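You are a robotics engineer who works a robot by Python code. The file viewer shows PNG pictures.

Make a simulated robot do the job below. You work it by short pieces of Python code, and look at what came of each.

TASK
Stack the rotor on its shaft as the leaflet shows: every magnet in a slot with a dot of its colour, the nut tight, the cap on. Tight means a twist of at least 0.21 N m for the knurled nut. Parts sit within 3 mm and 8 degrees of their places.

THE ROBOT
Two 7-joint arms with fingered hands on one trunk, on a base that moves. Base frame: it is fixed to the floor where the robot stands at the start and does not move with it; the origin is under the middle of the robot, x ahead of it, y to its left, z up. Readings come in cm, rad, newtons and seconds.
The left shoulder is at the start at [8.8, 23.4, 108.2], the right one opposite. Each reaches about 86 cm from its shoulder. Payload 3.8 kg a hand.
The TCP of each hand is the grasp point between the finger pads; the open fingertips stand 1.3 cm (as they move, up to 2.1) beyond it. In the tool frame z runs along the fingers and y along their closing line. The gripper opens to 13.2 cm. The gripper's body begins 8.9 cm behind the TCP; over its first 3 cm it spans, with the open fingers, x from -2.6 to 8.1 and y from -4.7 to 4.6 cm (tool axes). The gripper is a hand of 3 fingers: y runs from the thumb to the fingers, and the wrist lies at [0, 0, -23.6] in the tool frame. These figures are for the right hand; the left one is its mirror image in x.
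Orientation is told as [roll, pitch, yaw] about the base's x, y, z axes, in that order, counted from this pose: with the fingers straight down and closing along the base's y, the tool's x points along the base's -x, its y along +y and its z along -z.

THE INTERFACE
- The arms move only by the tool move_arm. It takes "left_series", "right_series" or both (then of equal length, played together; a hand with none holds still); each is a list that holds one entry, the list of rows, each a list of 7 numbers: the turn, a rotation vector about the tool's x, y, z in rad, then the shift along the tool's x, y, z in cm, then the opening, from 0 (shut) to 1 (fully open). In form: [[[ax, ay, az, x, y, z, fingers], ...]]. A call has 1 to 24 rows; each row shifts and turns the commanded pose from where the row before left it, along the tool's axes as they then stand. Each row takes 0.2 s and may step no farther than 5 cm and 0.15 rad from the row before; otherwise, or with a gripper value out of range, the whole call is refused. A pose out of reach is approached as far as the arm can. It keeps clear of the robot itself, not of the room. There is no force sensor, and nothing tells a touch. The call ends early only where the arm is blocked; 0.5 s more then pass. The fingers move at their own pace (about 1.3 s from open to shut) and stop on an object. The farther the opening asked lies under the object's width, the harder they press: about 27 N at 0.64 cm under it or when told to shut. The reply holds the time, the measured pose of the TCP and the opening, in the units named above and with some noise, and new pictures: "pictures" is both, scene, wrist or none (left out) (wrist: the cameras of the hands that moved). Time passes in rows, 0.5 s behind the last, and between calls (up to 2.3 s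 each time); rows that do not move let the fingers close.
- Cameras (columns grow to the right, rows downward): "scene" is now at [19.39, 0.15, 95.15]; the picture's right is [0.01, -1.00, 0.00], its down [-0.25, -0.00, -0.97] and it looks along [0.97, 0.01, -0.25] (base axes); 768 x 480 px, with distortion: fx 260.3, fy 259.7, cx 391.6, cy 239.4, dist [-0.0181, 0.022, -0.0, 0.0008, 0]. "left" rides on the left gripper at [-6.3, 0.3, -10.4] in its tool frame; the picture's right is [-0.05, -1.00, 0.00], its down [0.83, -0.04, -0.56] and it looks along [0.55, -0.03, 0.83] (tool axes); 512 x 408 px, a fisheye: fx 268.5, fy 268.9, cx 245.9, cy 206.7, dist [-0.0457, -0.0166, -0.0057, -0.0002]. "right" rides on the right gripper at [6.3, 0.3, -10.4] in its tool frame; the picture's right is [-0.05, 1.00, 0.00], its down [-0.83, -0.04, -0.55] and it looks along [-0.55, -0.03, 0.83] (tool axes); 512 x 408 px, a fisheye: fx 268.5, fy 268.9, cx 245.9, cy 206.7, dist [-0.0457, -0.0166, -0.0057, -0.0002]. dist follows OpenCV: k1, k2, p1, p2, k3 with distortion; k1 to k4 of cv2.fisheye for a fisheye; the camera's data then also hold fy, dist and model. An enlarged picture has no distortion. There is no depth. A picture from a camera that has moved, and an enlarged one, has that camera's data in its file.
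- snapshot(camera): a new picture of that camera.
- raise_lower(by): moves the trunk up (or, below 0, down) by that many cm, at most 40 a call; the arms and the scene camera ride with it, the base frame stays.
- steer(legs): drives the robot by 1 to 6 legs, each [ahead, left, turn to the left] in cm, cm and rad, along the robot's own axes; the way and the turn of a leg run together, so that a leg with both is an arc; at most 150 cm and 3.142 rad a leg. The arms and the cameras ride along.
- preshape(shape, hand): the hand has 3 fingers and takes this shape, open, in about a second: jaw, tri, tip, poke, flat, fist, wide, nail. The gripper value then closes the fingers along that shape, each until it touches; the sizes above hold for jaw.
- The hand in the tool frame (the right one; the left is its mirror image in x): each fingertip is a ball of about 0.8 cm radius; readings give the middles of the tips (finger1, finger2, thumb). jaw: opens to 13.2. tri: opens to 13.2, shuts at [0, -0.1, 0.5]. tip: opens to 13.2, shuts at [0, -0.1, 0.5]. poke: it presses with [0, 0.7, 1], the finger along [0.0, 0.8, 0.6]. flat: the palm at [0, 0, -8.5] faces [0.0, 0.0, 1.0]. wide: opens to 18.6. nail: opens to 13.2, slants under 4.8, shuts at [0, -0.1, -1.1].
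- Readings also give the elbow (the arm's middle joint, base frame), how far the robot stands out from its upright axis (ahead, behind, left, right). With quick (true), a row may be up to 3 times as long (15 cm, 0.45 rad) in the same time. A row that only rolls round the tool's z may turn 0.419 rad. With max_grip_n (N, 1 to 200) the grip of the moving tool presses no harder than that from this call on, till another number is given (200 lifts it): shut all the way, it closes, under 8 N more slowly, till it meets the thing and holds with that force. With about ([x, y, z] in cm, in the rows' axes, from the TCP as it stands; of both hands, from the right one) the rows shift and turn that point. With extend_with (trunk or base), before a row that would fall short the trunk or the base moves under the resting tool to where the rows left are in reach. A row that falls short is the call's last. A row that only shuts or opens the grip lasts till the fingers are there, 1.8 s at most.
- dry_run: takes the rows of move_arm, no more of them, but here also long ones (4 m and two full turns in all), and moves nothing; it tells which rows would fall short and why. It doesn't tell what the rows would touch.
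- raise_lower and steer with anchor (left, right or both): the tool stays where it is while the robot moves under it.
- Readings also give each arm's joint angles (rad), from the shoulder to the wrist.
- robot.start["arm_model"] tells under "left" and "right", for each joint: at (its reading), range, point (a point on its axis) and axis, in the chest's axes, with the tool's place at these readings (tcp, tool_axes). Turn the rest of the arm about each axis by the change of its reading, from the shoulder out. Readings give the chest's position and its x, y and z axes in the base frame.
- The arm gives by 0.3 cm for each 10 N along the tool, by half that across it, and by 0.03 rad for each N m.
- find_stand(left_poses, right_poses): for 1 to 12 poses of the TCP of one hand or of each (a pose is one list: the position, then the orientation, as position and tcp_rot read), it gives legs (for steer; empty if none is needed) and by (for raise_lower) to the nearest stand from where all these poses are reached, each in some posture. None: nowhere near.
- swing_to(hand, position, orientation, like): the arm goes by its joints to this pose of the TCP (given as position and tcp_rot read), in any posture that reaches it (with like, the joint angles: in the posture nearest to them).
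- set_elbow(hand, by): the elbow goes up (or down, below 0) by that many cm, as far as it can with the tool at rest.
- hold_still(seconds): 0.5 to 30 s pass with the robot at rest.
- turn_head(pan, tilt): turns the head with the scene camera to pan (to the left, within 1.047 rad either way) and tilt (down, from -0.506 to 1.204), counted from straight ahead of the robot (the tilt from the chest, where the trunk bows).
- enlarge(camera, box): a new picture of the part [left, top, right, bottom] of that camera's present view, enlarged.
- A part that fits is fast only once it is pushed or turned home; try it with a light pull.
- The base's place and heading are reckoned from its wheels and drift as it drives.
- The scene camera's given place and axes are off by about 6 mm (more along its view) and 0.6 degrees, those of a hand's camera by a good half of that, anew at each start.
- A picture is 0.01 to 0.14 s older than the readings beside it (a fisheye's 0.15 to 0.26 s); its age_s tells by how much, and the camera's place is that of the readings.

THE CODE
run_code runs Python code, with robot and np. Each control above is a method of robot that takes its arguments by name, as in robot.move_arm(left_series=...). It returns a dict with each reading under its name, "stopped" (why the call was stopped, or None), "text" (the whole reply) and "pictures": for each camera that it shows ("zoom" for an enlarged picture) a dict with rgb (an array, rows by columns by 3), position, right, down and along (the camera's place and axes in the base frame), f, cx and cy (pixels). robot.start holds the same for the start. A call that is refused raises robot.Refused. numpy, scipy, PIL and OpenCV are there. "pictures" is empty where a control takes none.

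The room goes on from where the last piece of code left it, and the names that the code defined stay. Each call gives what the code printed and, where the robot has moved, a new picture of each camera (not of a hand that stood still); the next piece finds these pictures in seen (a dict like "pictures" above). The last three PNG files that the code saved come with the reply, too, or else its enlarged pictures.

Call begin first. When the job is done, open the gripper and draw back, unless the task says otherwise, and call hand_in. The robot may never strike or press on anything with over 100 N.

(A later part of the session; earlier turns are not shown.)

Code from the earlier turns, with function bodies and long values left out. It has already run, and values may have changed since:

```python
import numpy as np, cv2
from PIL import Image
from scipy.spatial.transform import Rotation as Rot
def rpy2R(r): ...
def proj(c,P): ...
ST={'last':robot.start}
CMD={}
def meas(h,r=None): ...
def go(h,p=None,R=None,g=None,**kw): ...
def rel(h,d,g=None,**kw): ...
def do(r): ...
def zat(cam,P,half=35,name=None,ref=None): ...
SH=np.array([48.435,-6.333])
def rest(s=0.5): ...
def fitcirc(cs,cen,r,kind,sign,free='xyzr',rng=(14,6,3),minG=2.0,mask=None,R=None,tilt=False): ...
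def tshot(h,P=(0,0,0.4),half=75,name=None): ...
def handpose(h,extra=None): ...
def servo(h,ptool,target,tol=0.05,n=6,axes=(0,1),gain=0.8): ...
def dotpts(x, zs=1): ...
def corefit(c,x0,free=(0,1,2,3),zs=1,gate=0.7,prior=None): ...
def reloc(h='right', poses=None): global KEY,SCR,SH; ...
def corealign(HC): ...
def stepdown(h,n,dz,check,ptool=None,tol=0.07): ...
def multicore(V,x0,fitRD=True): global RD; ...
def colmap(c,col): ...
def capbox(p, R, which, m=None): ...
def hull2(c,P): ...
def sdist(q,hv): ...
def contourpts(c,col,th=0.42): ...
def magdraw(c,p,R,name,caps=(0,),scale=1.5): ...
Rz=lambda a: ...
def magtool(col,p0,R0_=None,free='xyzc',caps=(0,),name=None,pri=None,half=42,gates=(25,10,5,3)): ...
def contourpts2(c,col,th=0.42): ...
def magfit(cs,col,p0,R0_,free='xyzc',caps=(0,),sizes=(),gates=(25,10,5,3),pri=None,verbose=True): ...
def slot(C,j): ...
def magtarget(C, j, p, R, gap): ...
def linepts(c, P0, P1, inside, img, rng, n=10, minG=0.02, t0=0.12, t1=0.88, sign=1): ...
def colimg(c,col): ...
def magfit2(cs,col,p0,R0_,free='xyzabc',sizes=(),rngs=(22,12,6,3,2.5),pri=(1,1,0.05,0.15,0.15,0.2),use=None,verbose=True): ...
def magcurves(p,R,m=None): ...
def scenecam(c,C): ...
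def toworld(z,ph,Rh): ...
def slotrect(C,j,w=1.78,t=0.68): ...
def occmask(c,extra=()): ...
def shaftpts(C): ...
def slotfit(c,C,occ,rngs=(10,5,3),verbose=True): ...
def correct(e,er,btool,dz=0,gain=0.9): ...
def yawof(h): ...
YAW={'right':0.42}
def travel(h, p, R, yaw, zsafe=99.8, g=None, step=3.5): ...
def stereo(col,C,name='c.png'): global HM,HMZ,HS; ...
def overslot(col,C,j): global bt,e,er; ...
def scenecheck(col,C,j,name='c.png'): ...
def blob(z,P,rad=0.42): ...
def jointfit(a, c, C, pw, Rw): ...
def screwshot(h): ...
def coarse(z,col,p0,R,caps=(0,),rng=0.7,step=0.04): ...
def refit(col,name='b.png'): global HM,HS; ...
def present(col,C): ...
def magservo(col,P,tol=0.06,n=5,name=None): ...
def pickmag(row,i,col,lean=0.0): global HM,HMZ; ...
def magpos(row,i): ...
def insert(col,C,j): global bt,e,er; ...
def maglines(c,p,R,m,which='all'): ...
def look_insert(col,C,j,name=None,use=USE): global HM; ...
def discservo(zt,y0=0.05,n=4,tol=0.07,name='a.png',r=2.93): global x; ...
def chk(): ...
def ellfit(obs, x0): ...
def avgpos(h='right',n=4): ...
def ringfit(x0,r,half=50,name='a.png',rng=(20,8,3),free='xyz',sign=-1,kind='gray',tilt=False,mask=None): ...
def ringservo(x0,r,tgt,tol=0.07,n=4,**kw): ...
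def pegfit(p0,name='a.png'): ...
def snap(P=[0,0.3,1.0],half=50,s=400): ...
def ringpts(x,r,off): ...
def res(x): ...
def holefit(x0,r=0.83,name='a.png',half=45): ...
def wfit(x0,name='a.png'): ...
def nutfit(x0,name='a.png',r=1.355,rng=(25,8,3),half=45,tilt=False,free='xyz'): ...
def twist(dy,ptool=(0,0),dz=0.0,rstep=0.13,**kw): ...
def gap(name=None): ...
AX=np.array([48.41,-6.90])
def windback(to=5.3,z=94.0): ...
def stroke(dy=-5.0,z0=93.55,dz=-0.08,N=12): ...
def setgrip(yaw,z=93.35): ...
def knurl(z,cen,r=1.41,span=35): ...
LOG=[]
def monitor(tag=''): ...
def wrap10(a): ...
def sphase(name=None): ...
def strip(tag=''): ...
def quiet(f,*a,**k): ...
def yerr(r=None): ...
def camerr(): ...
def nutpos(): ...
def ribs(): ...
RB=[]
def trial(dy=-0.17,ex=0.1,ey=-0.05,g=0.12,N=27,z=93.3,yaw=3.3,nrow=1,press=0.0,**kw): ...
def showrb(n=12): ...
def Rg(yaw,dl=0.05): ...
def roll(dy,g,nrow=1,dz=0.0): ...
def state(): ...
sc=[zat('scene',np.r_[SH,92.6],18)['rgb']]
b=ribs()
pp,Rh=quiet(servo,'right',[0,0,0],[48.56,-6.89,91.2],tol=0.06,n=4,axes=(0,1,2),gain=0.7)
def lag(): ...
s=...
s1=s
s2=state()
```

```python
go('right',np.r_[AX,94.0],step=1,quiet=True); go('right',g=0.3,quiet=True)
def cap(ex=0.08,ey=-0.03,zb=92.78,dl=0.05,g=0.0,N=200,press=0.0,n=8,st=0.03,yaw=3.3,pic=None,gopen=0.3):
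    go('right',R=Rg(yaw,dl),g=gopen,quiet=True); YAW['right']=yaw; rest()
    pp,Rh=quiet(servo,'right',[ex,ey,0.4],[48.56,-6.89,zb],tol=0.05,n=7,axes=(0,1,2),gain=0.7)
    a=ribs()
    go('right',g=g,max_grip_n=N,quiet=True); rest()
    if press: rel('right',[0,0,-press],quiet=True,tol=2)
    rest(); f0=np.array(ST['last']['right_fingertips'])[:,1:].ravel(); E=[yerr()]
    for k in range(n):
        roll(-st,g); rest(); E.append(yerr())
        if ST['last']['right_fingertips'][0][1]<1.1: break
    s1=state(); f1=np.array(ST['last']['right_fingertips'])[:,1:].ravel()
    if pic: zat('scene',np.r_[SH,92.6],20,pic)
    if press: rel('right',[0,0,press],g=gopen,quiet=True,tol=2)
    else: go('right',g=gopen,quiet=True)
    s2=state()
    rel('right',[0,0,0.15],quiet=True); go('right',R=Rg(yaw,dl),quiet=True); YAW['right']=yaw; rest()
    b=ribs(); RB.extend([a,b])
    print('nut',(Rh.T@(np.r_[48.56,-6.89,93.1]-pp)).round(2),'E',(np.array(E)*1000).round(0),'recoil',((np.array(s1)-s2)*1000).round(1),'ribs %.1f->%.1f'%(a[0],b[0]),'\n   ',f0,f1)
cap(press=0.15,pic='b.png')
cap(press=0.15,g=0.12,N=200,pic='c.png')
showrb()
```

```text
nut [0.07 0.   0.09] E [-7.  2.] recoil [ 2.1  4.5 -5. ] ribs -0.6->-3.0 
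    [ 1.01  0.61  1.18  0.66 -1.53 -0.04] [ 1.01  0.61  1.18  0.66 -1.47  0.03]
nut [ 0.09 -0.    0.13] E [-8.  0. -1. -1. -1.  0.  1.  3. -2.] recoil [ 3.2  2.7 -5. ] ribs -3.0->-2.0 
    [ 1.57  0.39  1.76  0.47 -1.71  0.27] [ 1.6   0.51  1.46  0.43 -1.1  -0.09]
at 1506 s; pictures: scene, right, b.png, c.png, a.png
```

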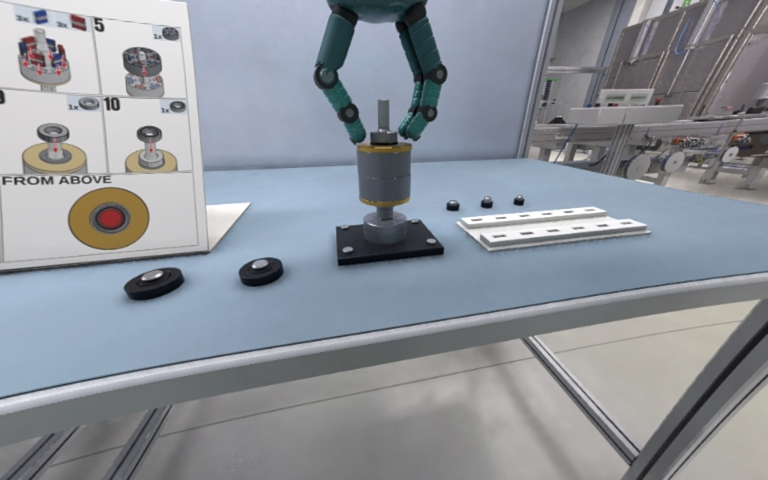

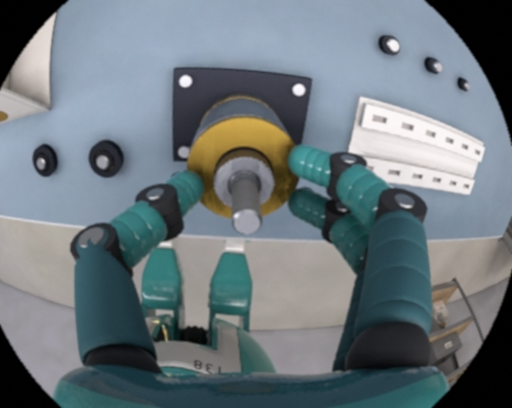

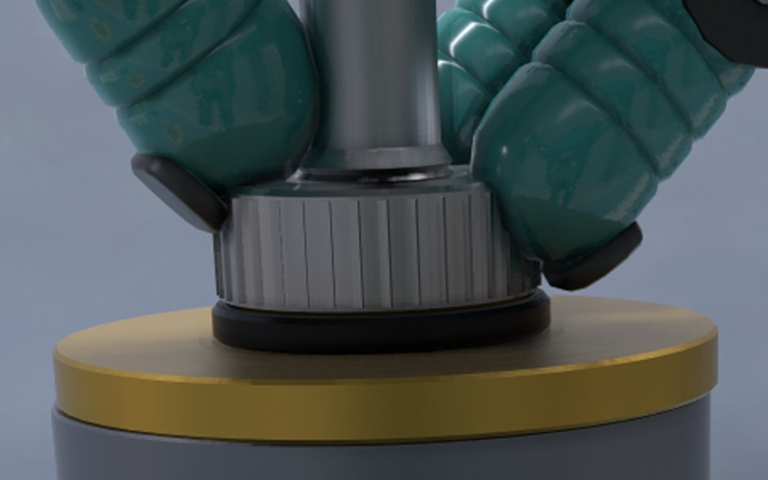

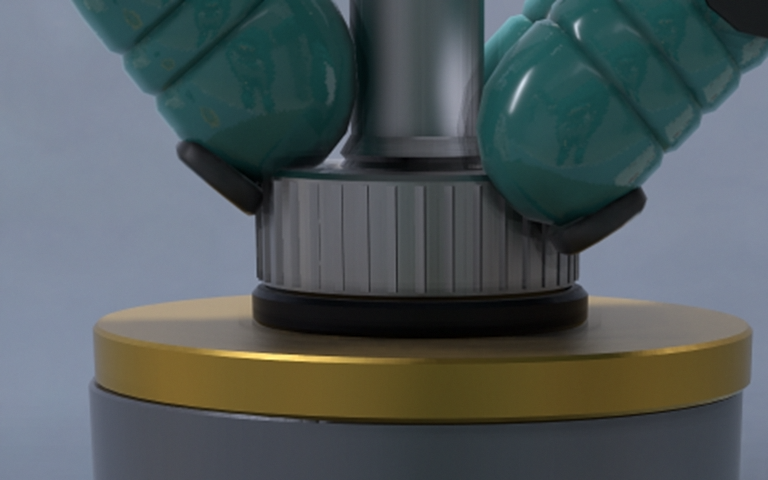

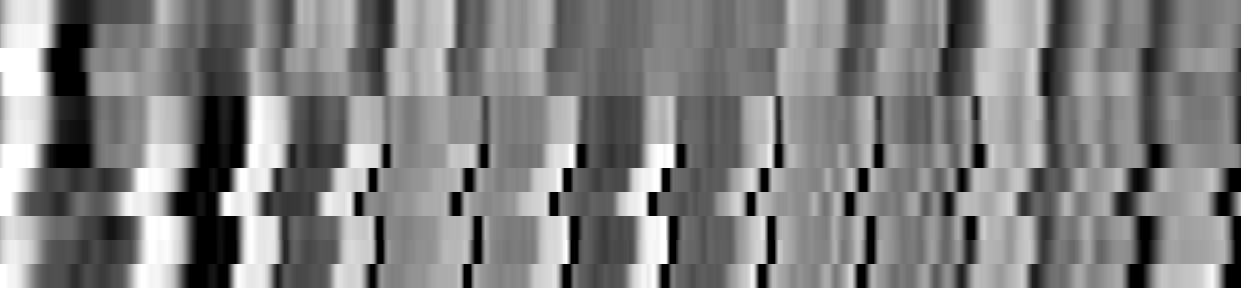

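```python
def cap2(ex=0.08,ey=-0.03,dl=0.03,g=0.12,N=200,pre=0.55,n=8,st=0.03,yaw=3.3,pic=None,gopen=0.26,fast=None):
    go('right',R=Rg(yaw,dl),g=gopen,quiet=True); YAW['right']=yaw; rest()
    pp,Rh=quiet(servo,'right',[ex,ey,0.4],[48.56,-6.89,92.88],tol=0.05,n=7,axes=(0,1,2),gain=0.7)
    a=ribs()
    rel('right',[0,0,-pre],step=0.2,quiet=True,tol=2)
    go('right',g=g,max_grip_n=N,quiet=True,tol=2); rest()
    f0=np.array(ST['last']['right_fingertips'])[:,1:].ravel(); E=[yerr()]; z0=meas('right')[0][2]-CMD['right']['p'][2]
    if pic: p0=zat('scene',np.r_[SH,92.6],20)['rgb']
    for k in range(n):
        roll(-st,g); rest(); E.append(yerr()); ft=ST['last']['right_fingertips']
        if ft[0][1]<1.1 or ft[2][1]>-1.45: print('escape'); break
    s1=state(); f1=np.array(ST['last']['right_fingertips'])[:,1:].ravel(); z1=meas('right')[0][2]-CMD['right']['p'][2]
    if pic: Image.fromarray(np.hstack([p0,zat('scene',np.r_[SH,92.6],20)['rgb']])).save(pic)
    rel('right',[0,0,pre],g=gopen,quiet=True,tol=2)
    s2=state()
    go('right',R=Rg(yaw,dl),quiet=True); YAW['right']=yaw; rest()
    b=ribs(); RB.extend([a,b])
    print('nut',(Rh.T@(np.r_[48.56,-6.89,93.1]-pp)).round(2),'lag %.2f %.2f'%(z0,z1),'E',(np.array(E)*1000).round(0),'recoil',((np.array(s1)-s2)*1000).round(1),'ribs %.1f->%.1f'%(a[0],b[0]),'\n   ',f0,f1)
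cap2(pic='b.png')
showrb()
```

```text
nut [ 0.08 -0.03  0.14] lag 0.48 0.68 E [-5. -1.  0. -2.  0.  0. -3.  2. -0.] recoil [3.  4.2 0. ] ribs -1.9->3.8 
    [ 1.47  0.34  1.43  0.31 -1.65  0.16] [ 1.24  0.26  1.19  0.24 -1.55  0.09]
at 1527 s; pictures: scene, right, b.png, a.png
```

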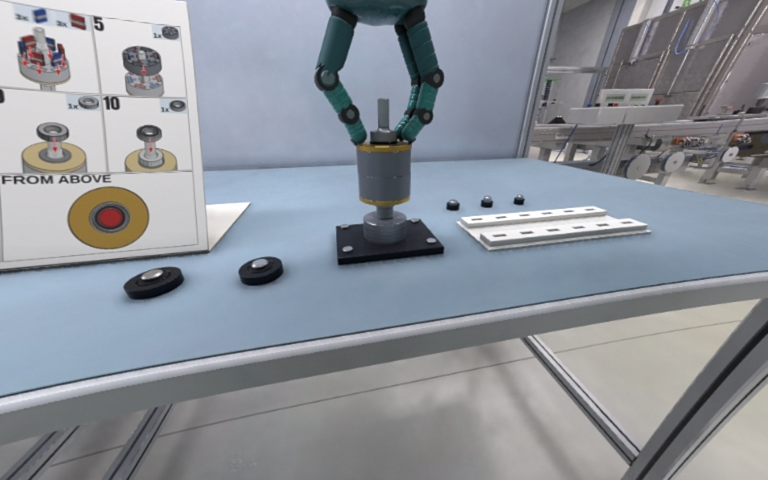

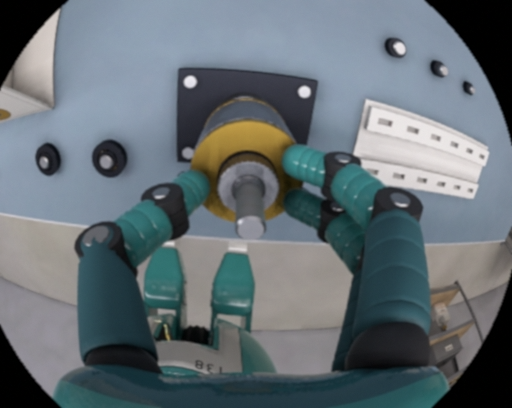

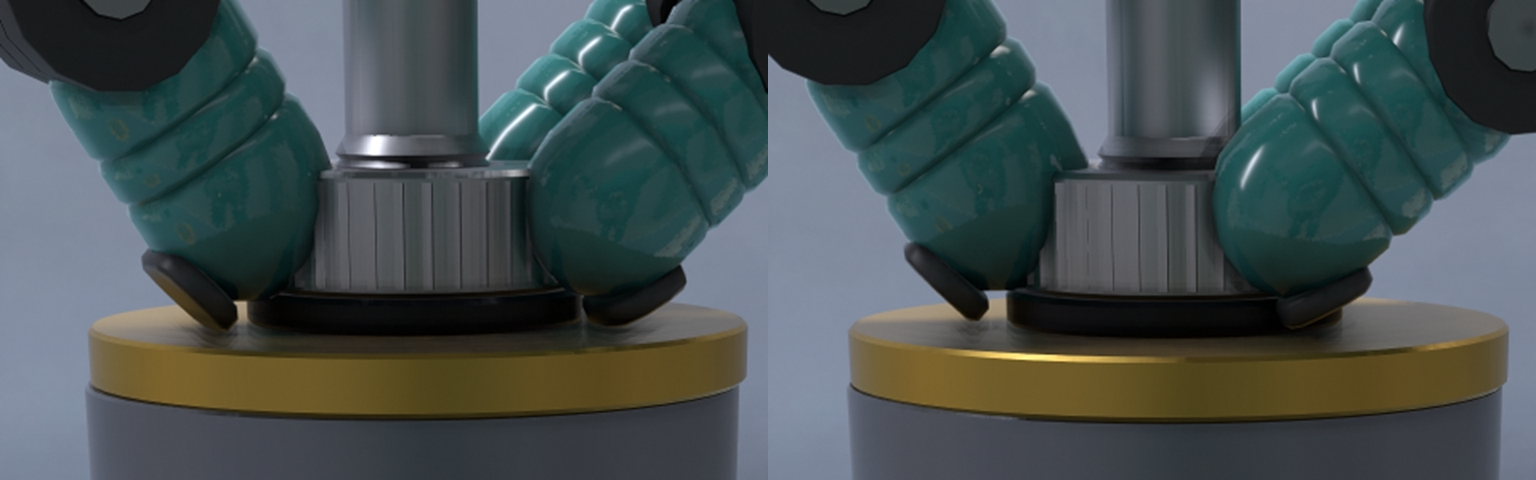

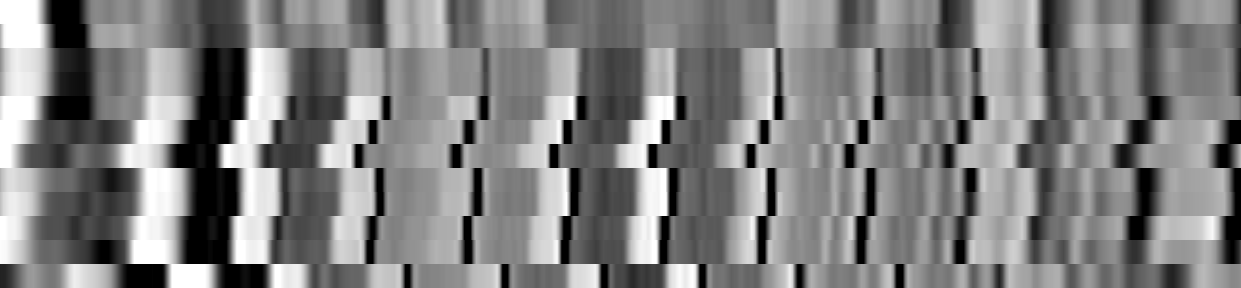

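```python
def power(dy=-1.2,nrow=3,ex=0.06,ey=-0.03,g=0.12,N=27,pre=0.4,yaw=3.8,pic=None,gopen=0.27):
    go('right',R=Rg(yaw,0),g=gopen,quiet=True); YAW['right']=yaw; rest()
    pp,Rh=quiet(servo,'right',[ex,ey,0.4],[48.56,-6.89,92.92],tol=0.05,n=7,axes=(0,1,2),gain=0.7)
    rel('right',[0,0,-pre],step=0.2,quiet=True,tol=2)
    go('right',g=g,max_grip_n=N,quiet=True,tol=2); rest(); f0=np.array(ST['last']['right_fingertips'])[:,1:].ravel()
    roll(dy,g,nrow); e1=yerr(); s1=state(); f1=np.array(ST['last']['right_fingertips'])[:,1:].ravel(); z1=meas('right')[0][2]-CMD['right']['p'][2]
    if pic: zat('scene',np.r_[SH,92.6],20,pic)
    rel('right',[0,0,pre+0.1],g=gopen+0.03,quiet=True,tol=2); s2=state()
    go('right',R=Rg(3.3,0),quiet=True); YAW['right']=3.3; rest()
    b=ribs(); RB.append(b); GP.append(gap()['rgb'][100:370,180:660])
    print('lag %.2f'%z1,'e1 %.4f'%e1,'recoil',((np.array(s1)-s2)*1000).round(1),'ribs %.1f h %.2f'%(b[0],b[1]),'\n   ',f0,f1)
GP=[]
go('right',R=Rg(3.3,0),g=0.3,quiet=True); rest(); RB.append(ribs()); GP.append(gap()['rgb'][100:370,180:660]); print(RB[-1][:2])
power(pic='c.png'); power()
showrb(6); Image.fromarray(np.hstack(GP[-3:])).save('b.png')
```

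```text
(np.float64(3.8868846896985403), np.float64(225.19847634758992))
lag 0.49 e1 -0.0090 recoil [-3.  -4.5 -4. ] ribs -3.0 h 224.16 
    [ 1.49  0.37  1.49  0.38 -1.42  0.2 ] [ 1.33  0.36  1.89  0.52 -1.68  0.29]
lag 1.26 e1 0.0030 recoil [ 3.   1.5 -4. ] ribs 1.1 h 226.61 
    [ 1.71  0.59  1.78  0.45 -0.98 -0.1 ] [ 1.57  0.39  1.5   0.39 -1.21  0.09]
at 1554 s; pictures: scene, right, c.png, a.png, b.png
```

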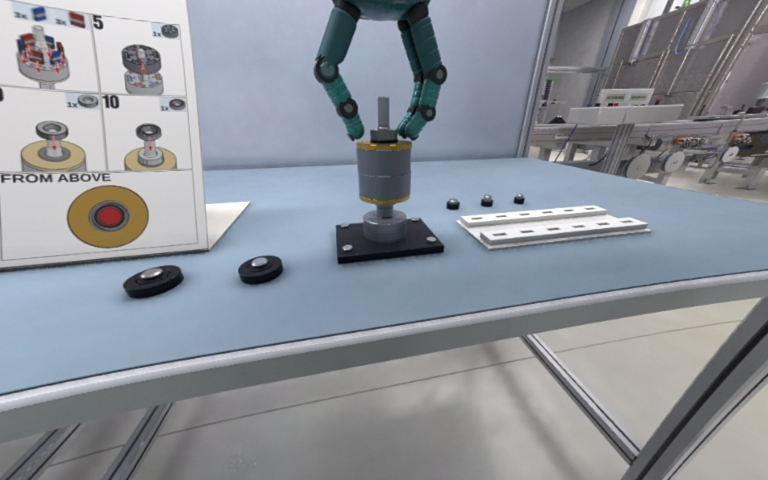

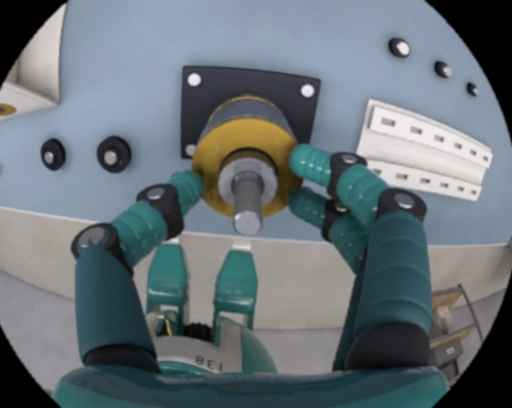

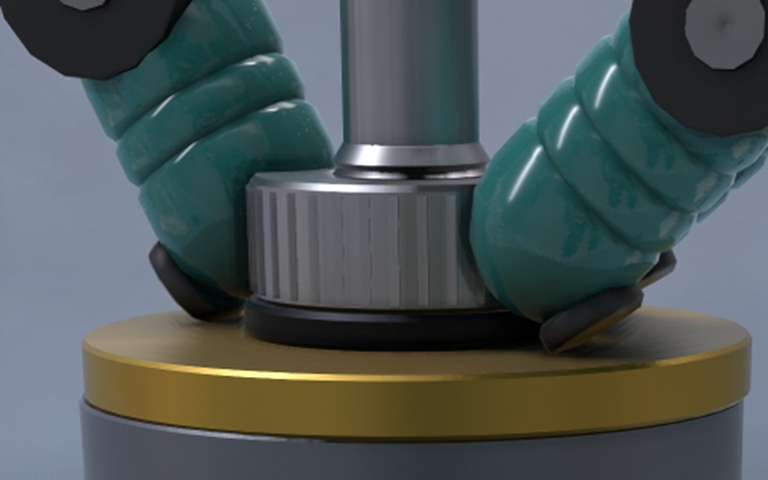

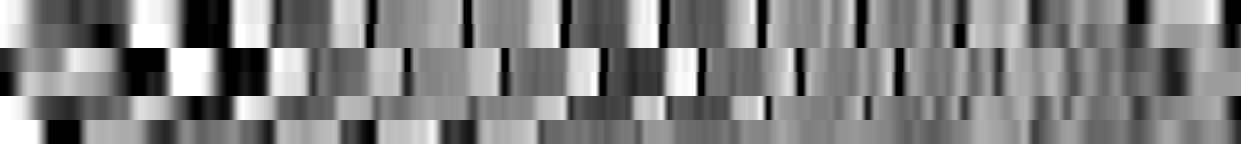

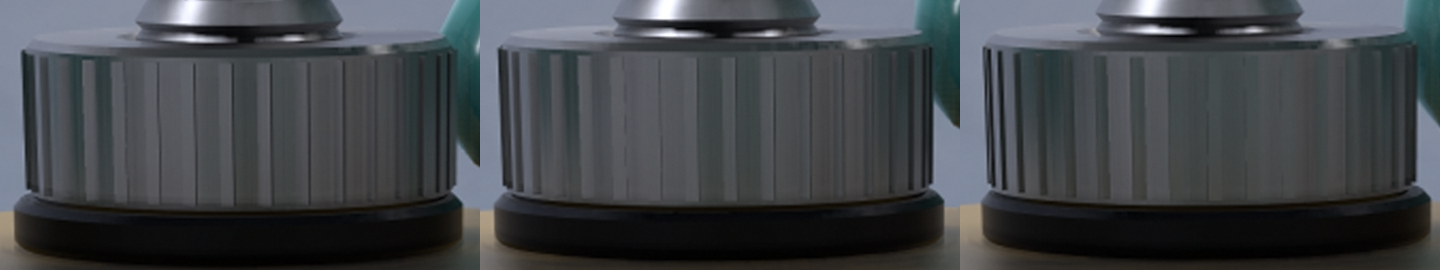

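```python
print([(i,round(l[0],2)) for i,l in enumerate(LOG)][-8:])
old=LOG[-1][4]
go('right',CMD['right']['p']+[0,0,0.1],g=0.3,quiet=True); twist(4.94-YAW['right'],quiet=True); rest()
pp,Rh=quiet(servo,'right',[0,0,0],[48.56,-6.89,93.3],tol=0.06,n=5,axes=(0,1,2),gain=0.7)
new=tshot('right',[0,0,0.3],34)
def unwrap(z,zt=0.2):
    y=quiet(fitcirc,[z],[0,0,zt],0.81,'gray',0,free='xy',rng=(25,10,4),mask=lambda c,e,P:P[0]>0.0 or abs(P[1])>0.72)
    th=np.radians(np.arange(-110,110,0.15)); rr=np.linspace(1.62,1.2,100)
    P=np.stack([y[0]+rr[:,None]*np.cos(th),y[1]+rr[:,None]*np.sin(th),np.full((100,len(th)),zt+0.06)],-1)
    uv=proj(z,P.reshape(-1,3)).reshape(100,-1,2).astype(np.float32)
    return cv2.remap(z['rgb'],uv[...,0],uv[...,1],cv2.INTER_CUBIC)
Image.fromarray(np.vstack([unwrap(LOG[-6][4],0.23),unwrap(old),unwrap(new)])).save('a.png')
Image.fromarray(np.hstack([cv2.resize(old['rgb'][60:452,60:452],(700,700),interpolation=cv2.INTER_CUBIC),cv2.resize(new['rgb'],(700,700),interpolation=cv2.INTER_CUBIC)])).save('b.png')
```

```text
[(28, 0.5), (29, 0.5), (30, 5.3), (31, 5.3), (32, 5.18), (33, 5.06), (34, 4.94), (35, 4.94)]
at 1562 s; pictures: scene, right, a.png, b.png
```

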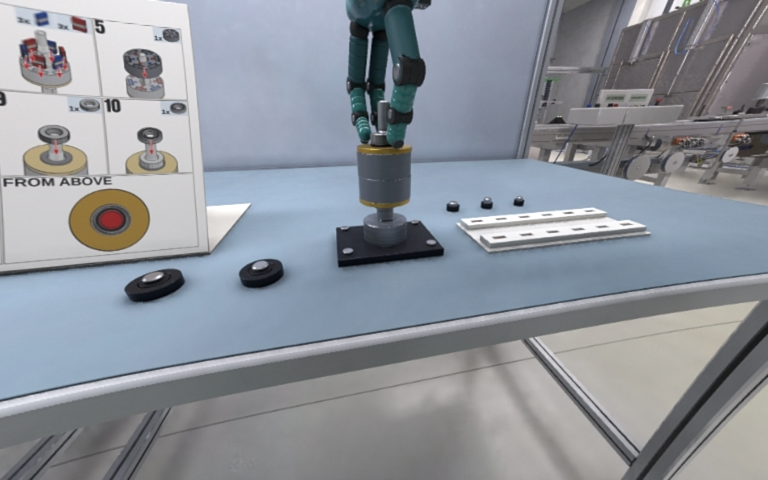

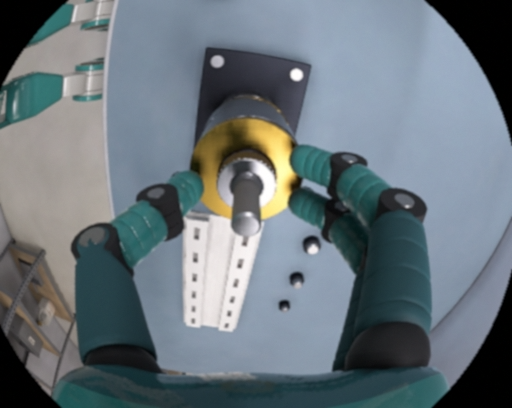

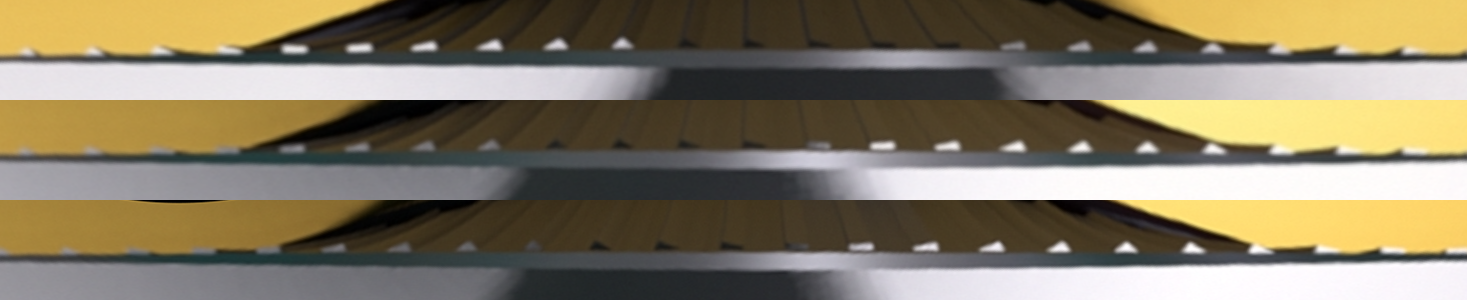

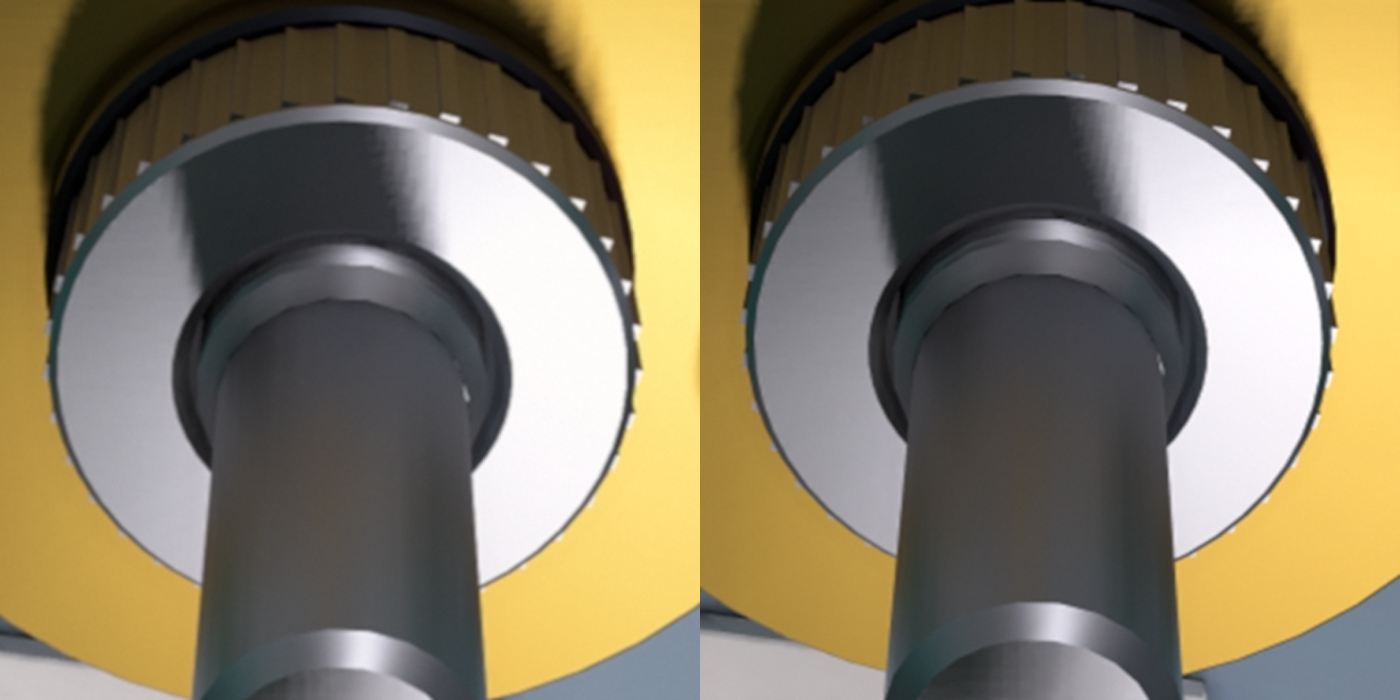

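```python
def sock(): return zat('scene',np.r_[SH,83.2],14)['rgb'][120:400,150:650]
def corestop(dy=-0.45,N=8,yaw=3.6):
    go('right',np.r_[AX,94.2],g=0.3,quiet=True); twist(yaw-YAW['right'],quiet=True); go('right',g=0.62,quiet=True)
    go('right',np.r_[AX,91.1],step=1,quiet=True); rest()
    quiet(servo,'right',[0,0,0],[48.56,-6.89,91.0],tol=0.07,n=4,axes=(0,1,2),gain=0.7)
    go('right',g=0.36,max_grip_n=N,quiet=True); rest()
    n=int(round(abs(dy)/0.05)); E=[]
    for k in range(n): roll(dy/n,0.36); E.append(yerr())
    print((np.array(E)*1000).round())
    go('right',g=0.62,quiet=True); go('right',np.r_[AX,94.2],step=1,quiet=True); twist(3.3-YAW['right'],quiet=True); go('right',np.r_[AX,93.7],g=0.32,quiet=True); rest()
    b=ribs(); RB.append(b); GP.append(gap()['rgb'][100:370,180:660]); print(b[:2])
SK=[sock()]
corestop(); SK.append(sock())
showrb(7); Image.fromarray(np.hstack(GP[-3:])).save('b.png'); Image.fromarray(np.hstack(SK)).save('c.png')
```

```text
[ 1.  1.  2.  3. 13.  1.  8. 11. 18.]
(np.float64(2.104876552216896), np.float64(225.18433004459956))
at 1582 s; pictures: scene, right, a.png, b.png, c.png
```

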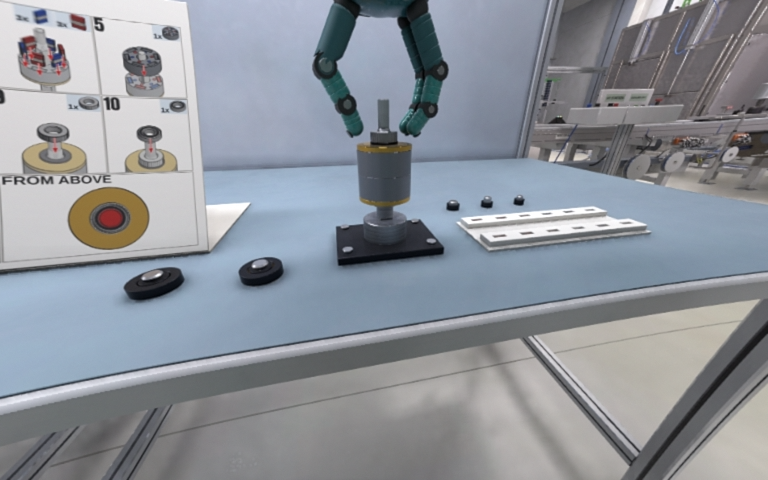

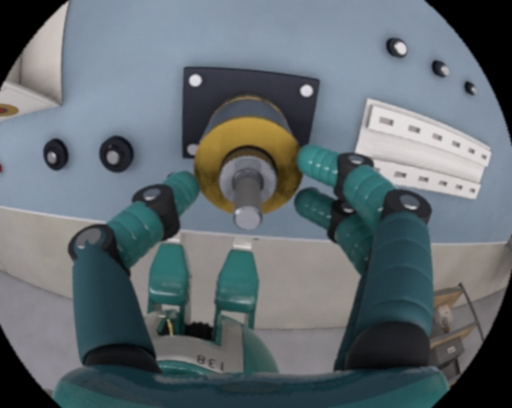

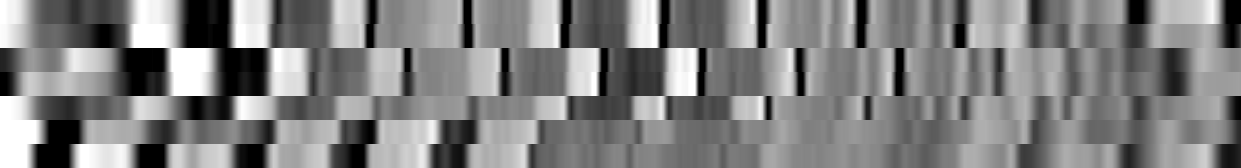

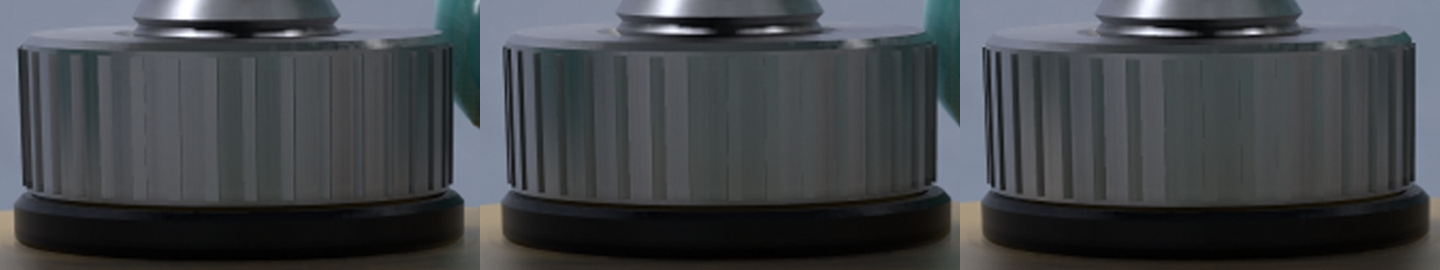

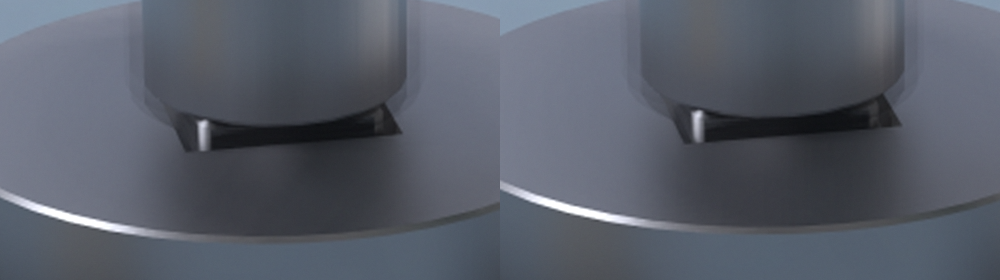

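```python
def crop(): return gap()['rgb'][100:370,180:660]
def power2(dy=-0.6,nrow=2,ex=0.06,ey=-0.03,g=0.12,N=27,pre=0.3,yaw=3.55,gopen=0.27):
    go('right',R=Rg(yaw,0),g=gopen,quiet=True); YAW['right']=yaw; rest()
    pp,Rh=quiet(servo,'right',[ex,ey,0.4],[48.56,-6.89,92.92],tol=0.05,n=7,axes=(0,1,2),gain=0.7)
    C=[crop()]
    rel('right',[0,0,-pre],step=0.2,quiet=True,tol=2)
    go('right',g=g,max_grip_n=N,quiet=True,tol=2); rest(); f0=np.array(ST['last']['right_fingertips'])[:,1:].ravel(); C.append(crop())
    roll(dy,g,nrow); e1=yerr(); C.append(crop()); s1=state(); f1=np.array(ST['last']['right_fingertips'])[:,1:].ravel(); z1=meas('right')[0][2]-CMD['right']['p'][2]; C.append(crop())
    rel('right',[0,0,pre+0.1],g=gopen+0.03,quiet=True,tol=2); s2=state(); C.append(crop())
    go('right',R=Rg(3.3,0),quiet=True); YAW['right']=3.3; rest()
    b=ribs(); RB.append(b); C.append(crop()); GP.append(C[-1])
    print('lag %.2f'%z1,'e1 %.4f'%e1,'recoil',((np.array(s1)-s2)*1000).round(1),'ribs %.1f h %.2f'%(b[0],b[1]),'\n   ',f0,f1)
    im=np.vstack([np.hstack(C[:3]),np.hstack(C[3:])]); Image.fromarray(np.clip((im.astype(float)-25)*1.9,0,255).astype(np.uint8)).save('b.png')
UW=[unwrap(old),unwrap(new)]
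def topview():
    go('right',np.r_[AX,93.8],g=0.3,quiet=True); twist(4.94-YAW['right'],quiet=True); rest()
    quiet(servo,'right',[0,0,0],[48.56,-6.89,93.45],tol=0.08,n=4,axes=(0,1,2),gain=0.7)
    pp,Rh,a2=quiet(handpose,'right'); UW.append(unwrap(tshot('right',[0,0,0.4],34),pp[2]-93.1)); Image.fromarray(np.vstack(UW[-5:])).save('a.png')
power2(); topview()
```

```text
lag 0.98 e1 0.0040 recoil [4.5 1.7 0. ] ribs -0.2 h 224.22 
    [ 1.58  0.47  1.65  0.45 -1.1  -0.03] [ 1.6   0.37  1.2   0.32 -1.2   0.15]
at 1599 s; pictures: scene, right, b.png, a.png
```

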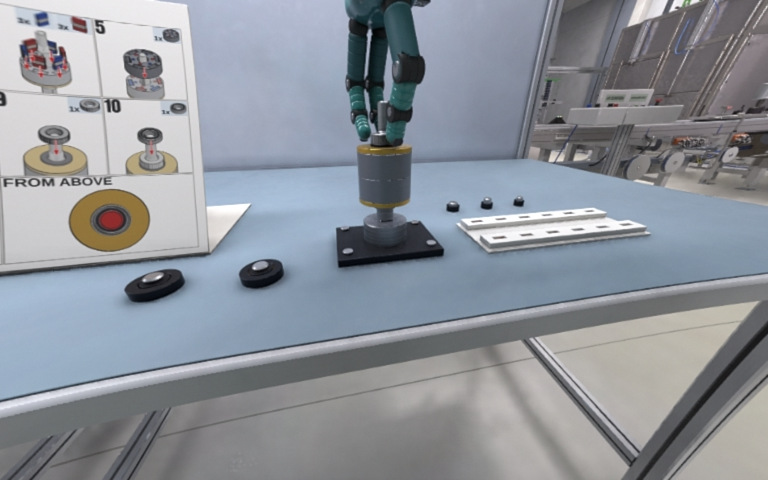

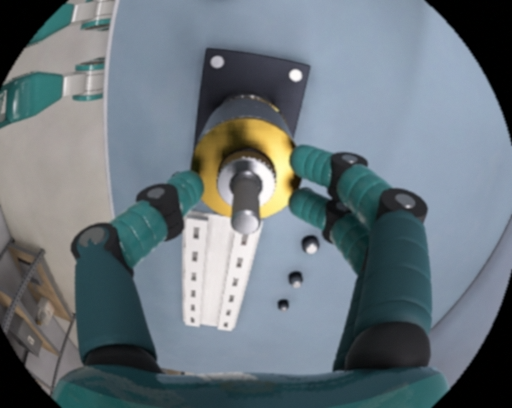

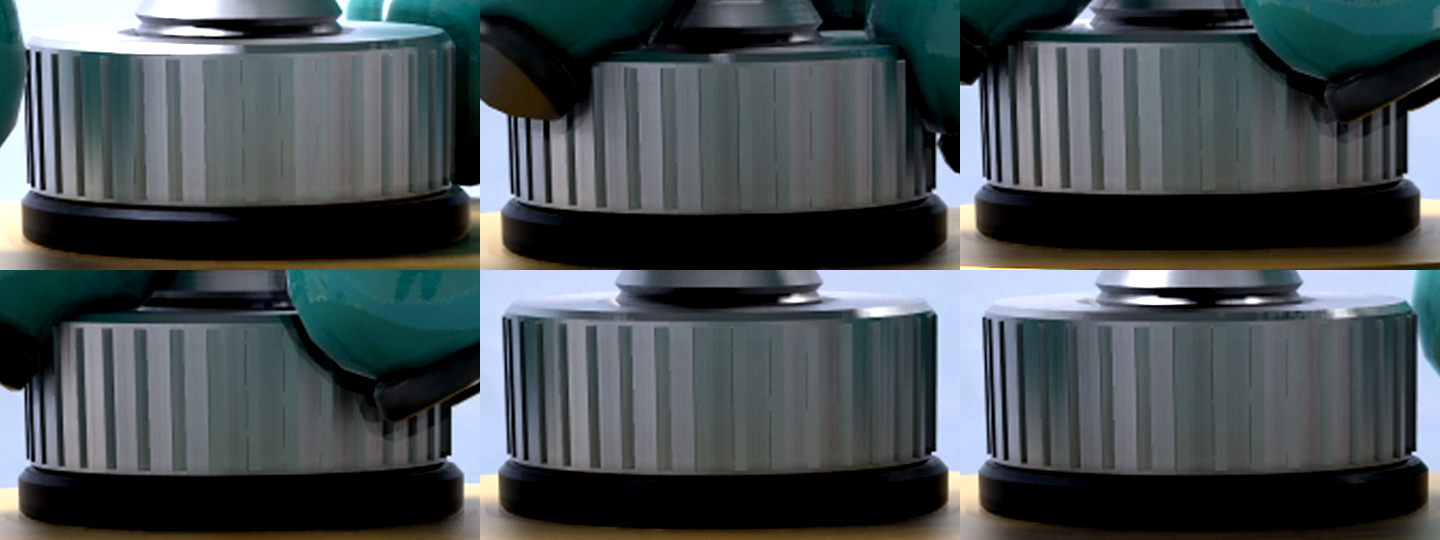

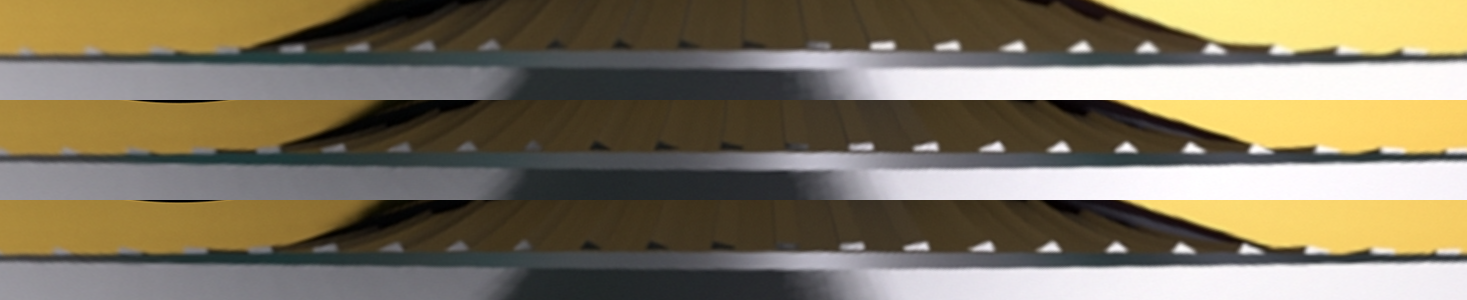

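```python
def clean(dy=-0.41,nrow=1,ex=0.08,ey=-0.03,zb=92.8,dl=0.03,g=0.12,N=27,yaw=3.45,dz=0.0):
    for att in range(3):
        go('right',np.r_[CMD['right']['p'][:2],CMD['right']['p'][2]+0.1],g=0.3,quiet=True)
        if abs(YAW['right']-yaw)>0.5: twist(yaw-YAW['right'],quiet=True)
        go('right',R=Rg(yaw,dl),quiet=True); YAW['right']=yaw; rest()
        pp,Rh=quiet(servo,'right',[ex,ey,0.4],[48.56,-6.89,zb],tol=0.045,n=8,axes=(0,1,2),gain=0.7)
        C=[crop()]; a=ribs()
        go('right',g=0.19,max_grip_n=N,quiet=True); go('right',g=0.155,quiet=True); rest(); go('right',g=g,quiet=True); rest()
        f0=np.array(ST['last']['right_fingertips'])[:,1:].ravel(); C.append(crop())
        if f0[4]<-1.55 and min(f0[0],f0[2])>1.35: break
        print('bad grip',f0)
    else:
        go('right',g=0.3,quiet=True); return
    roll(dy,g,nrow,dz); C.append(crop()); s1=state(); f1=np.array(ST['last']['right_fingertips'])[:,1:].ravel(); C.append(crop())
    go('right',g=0.3,quiet=True); s2=state(); C.append(crop())
    rel('right',[0,0,0.15+dz],quiet=True); go('right',R=Rg(yaw,dl),quiet=True); YAW['right']=yaw; rest()
    b=ribs(); RB.extend([a,b]); C.append(crop())
    print('nut',(Rh.T@(np.r_[48.56,-6.89,93.1]-pp)).round(2),'recoil',((np.array(s1)-s2)*1000).round(1),'ribs %.1f->%.1f h %.2f'%(a[0],b[0],b[1]),'\n   ',f0,f1)
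    im=np.vstack([np.hstack(C[:3]),np.hstack(C[3:])]); Image.fromarray(np.clip((im.astype(float)-25)*1.9,0,255).astype(np.uint8)).save('b.png')
clean(); topview()
```

```text
nut [ 0.09 -0.01  0.1 ] recoil [-3.9 -5.5  3. ] ribs -0.3->-0.3 h 207.59 
    [ 1.79  0.43  1.71  0.49 -1.78  0.35] [ 1.31  0.33  1.81  0.46 -1.01  0.07]
at 1620 s; pictures: scene, b.png, a.png
```

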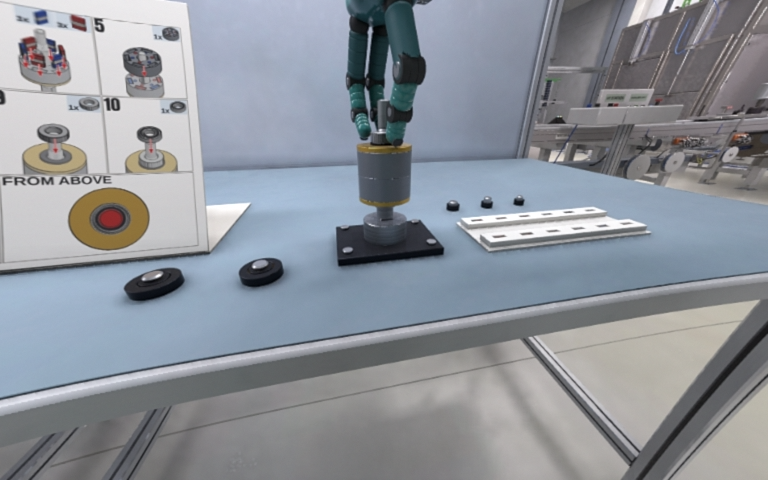

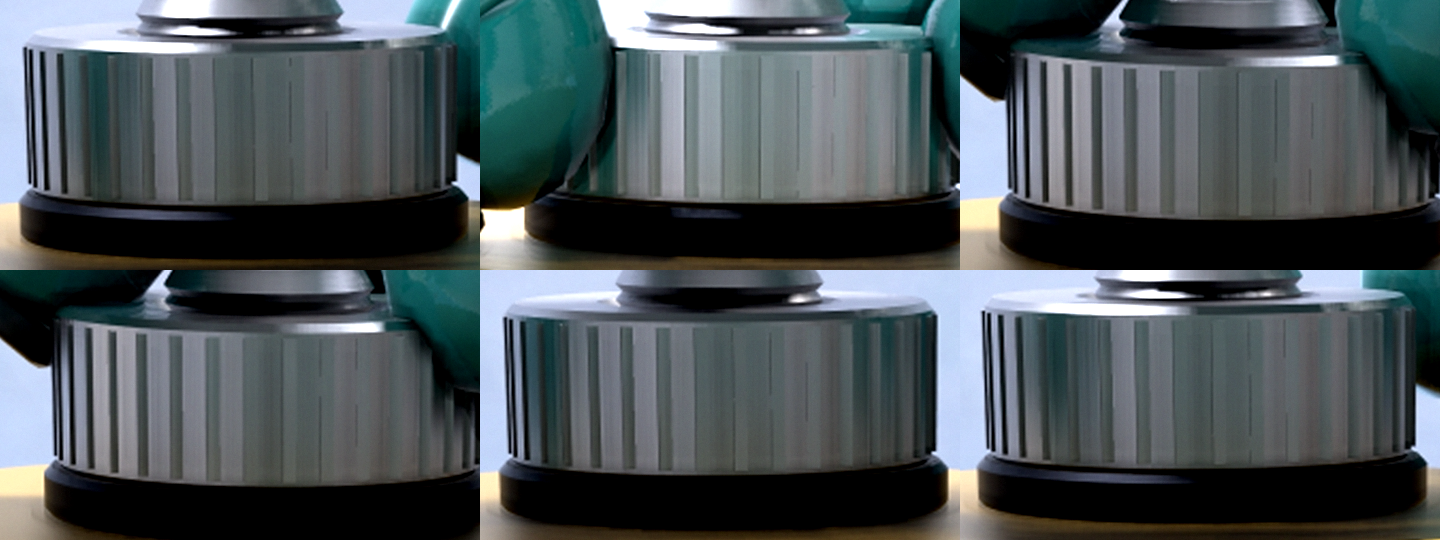

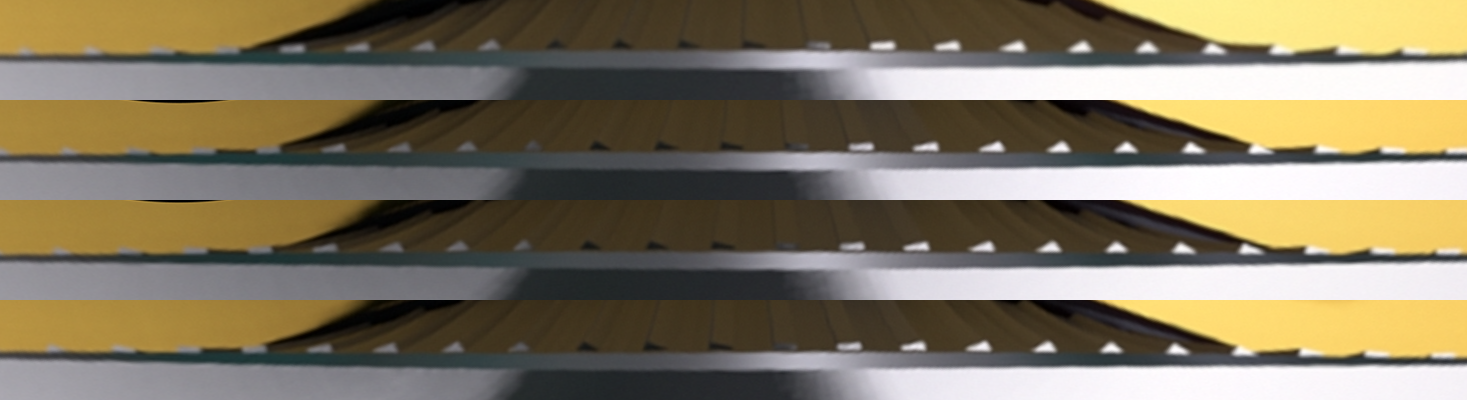

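```python
clean(dy=-0.17,ex=0.06,zb=92.84,dl=0.0,yaw=3.3)
clean(dy=-0.17,ex=0.06,zb=92.84,dl=0.0,yaw=3.3)
clean(dy=-0.24,nrow=3,ex=0.06,zb=92.82,dl=0.0,yaw=3.3,N=20)
showrb(8)
```

```text
bad grip [ 1.36  0.47  1.51  0.4  -0.97  0.11]
PROBLEM None []
right t 1642.8 pos [48.55 -6.46 93.72] rpy [-0.017  0.004 -2.986] w 1.81 err [0.125 0.486 0.707] rerr [ 0.017 -0.001 -0.003] stopped None
Traceback (most recent call last):
  File "code192", line 2, in <module>
    clean(dy=-0.17,ex=0.06,zb=92.84,dl=0.0,yaw=3.3)
    ~~~~~^^^^^^^^^^^^^^^^^^^^^^^^^^^^^^^^^^^^^^^^^^
  File "code191", line 9, in clean
    go('right',g=0.19,max_grip_n=N,quiet=True); go('right',g=0.155,quiet=True); rest(); go('right',g=g,quiet=True); rest()
                                                                                        ~~^^^^^^^^^^^^^^^^^^^^^^^^
  File "code8", line 37, in go
    def go(h,p=None,R=None,g=None,**kw): return path(h,[(p,R,g)],**kw)
                                                ~~~~^^^^^^^^^^^^^^^^^^
  File "code19", line 13, in path
    print('PROBLEM',r['stopped'],[l for l in r['text'].split('\n') if 'reach' in l or 'short' in l or 'block' in l]); status(h); sync(h); raise Short()
                                                                                                                                          ^^^^^^^^^^^^^
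Short
at 1643 s; pictures: scene, right, 3618_zoom.png, 3620_zoom.png, 3622_zoom.png
```

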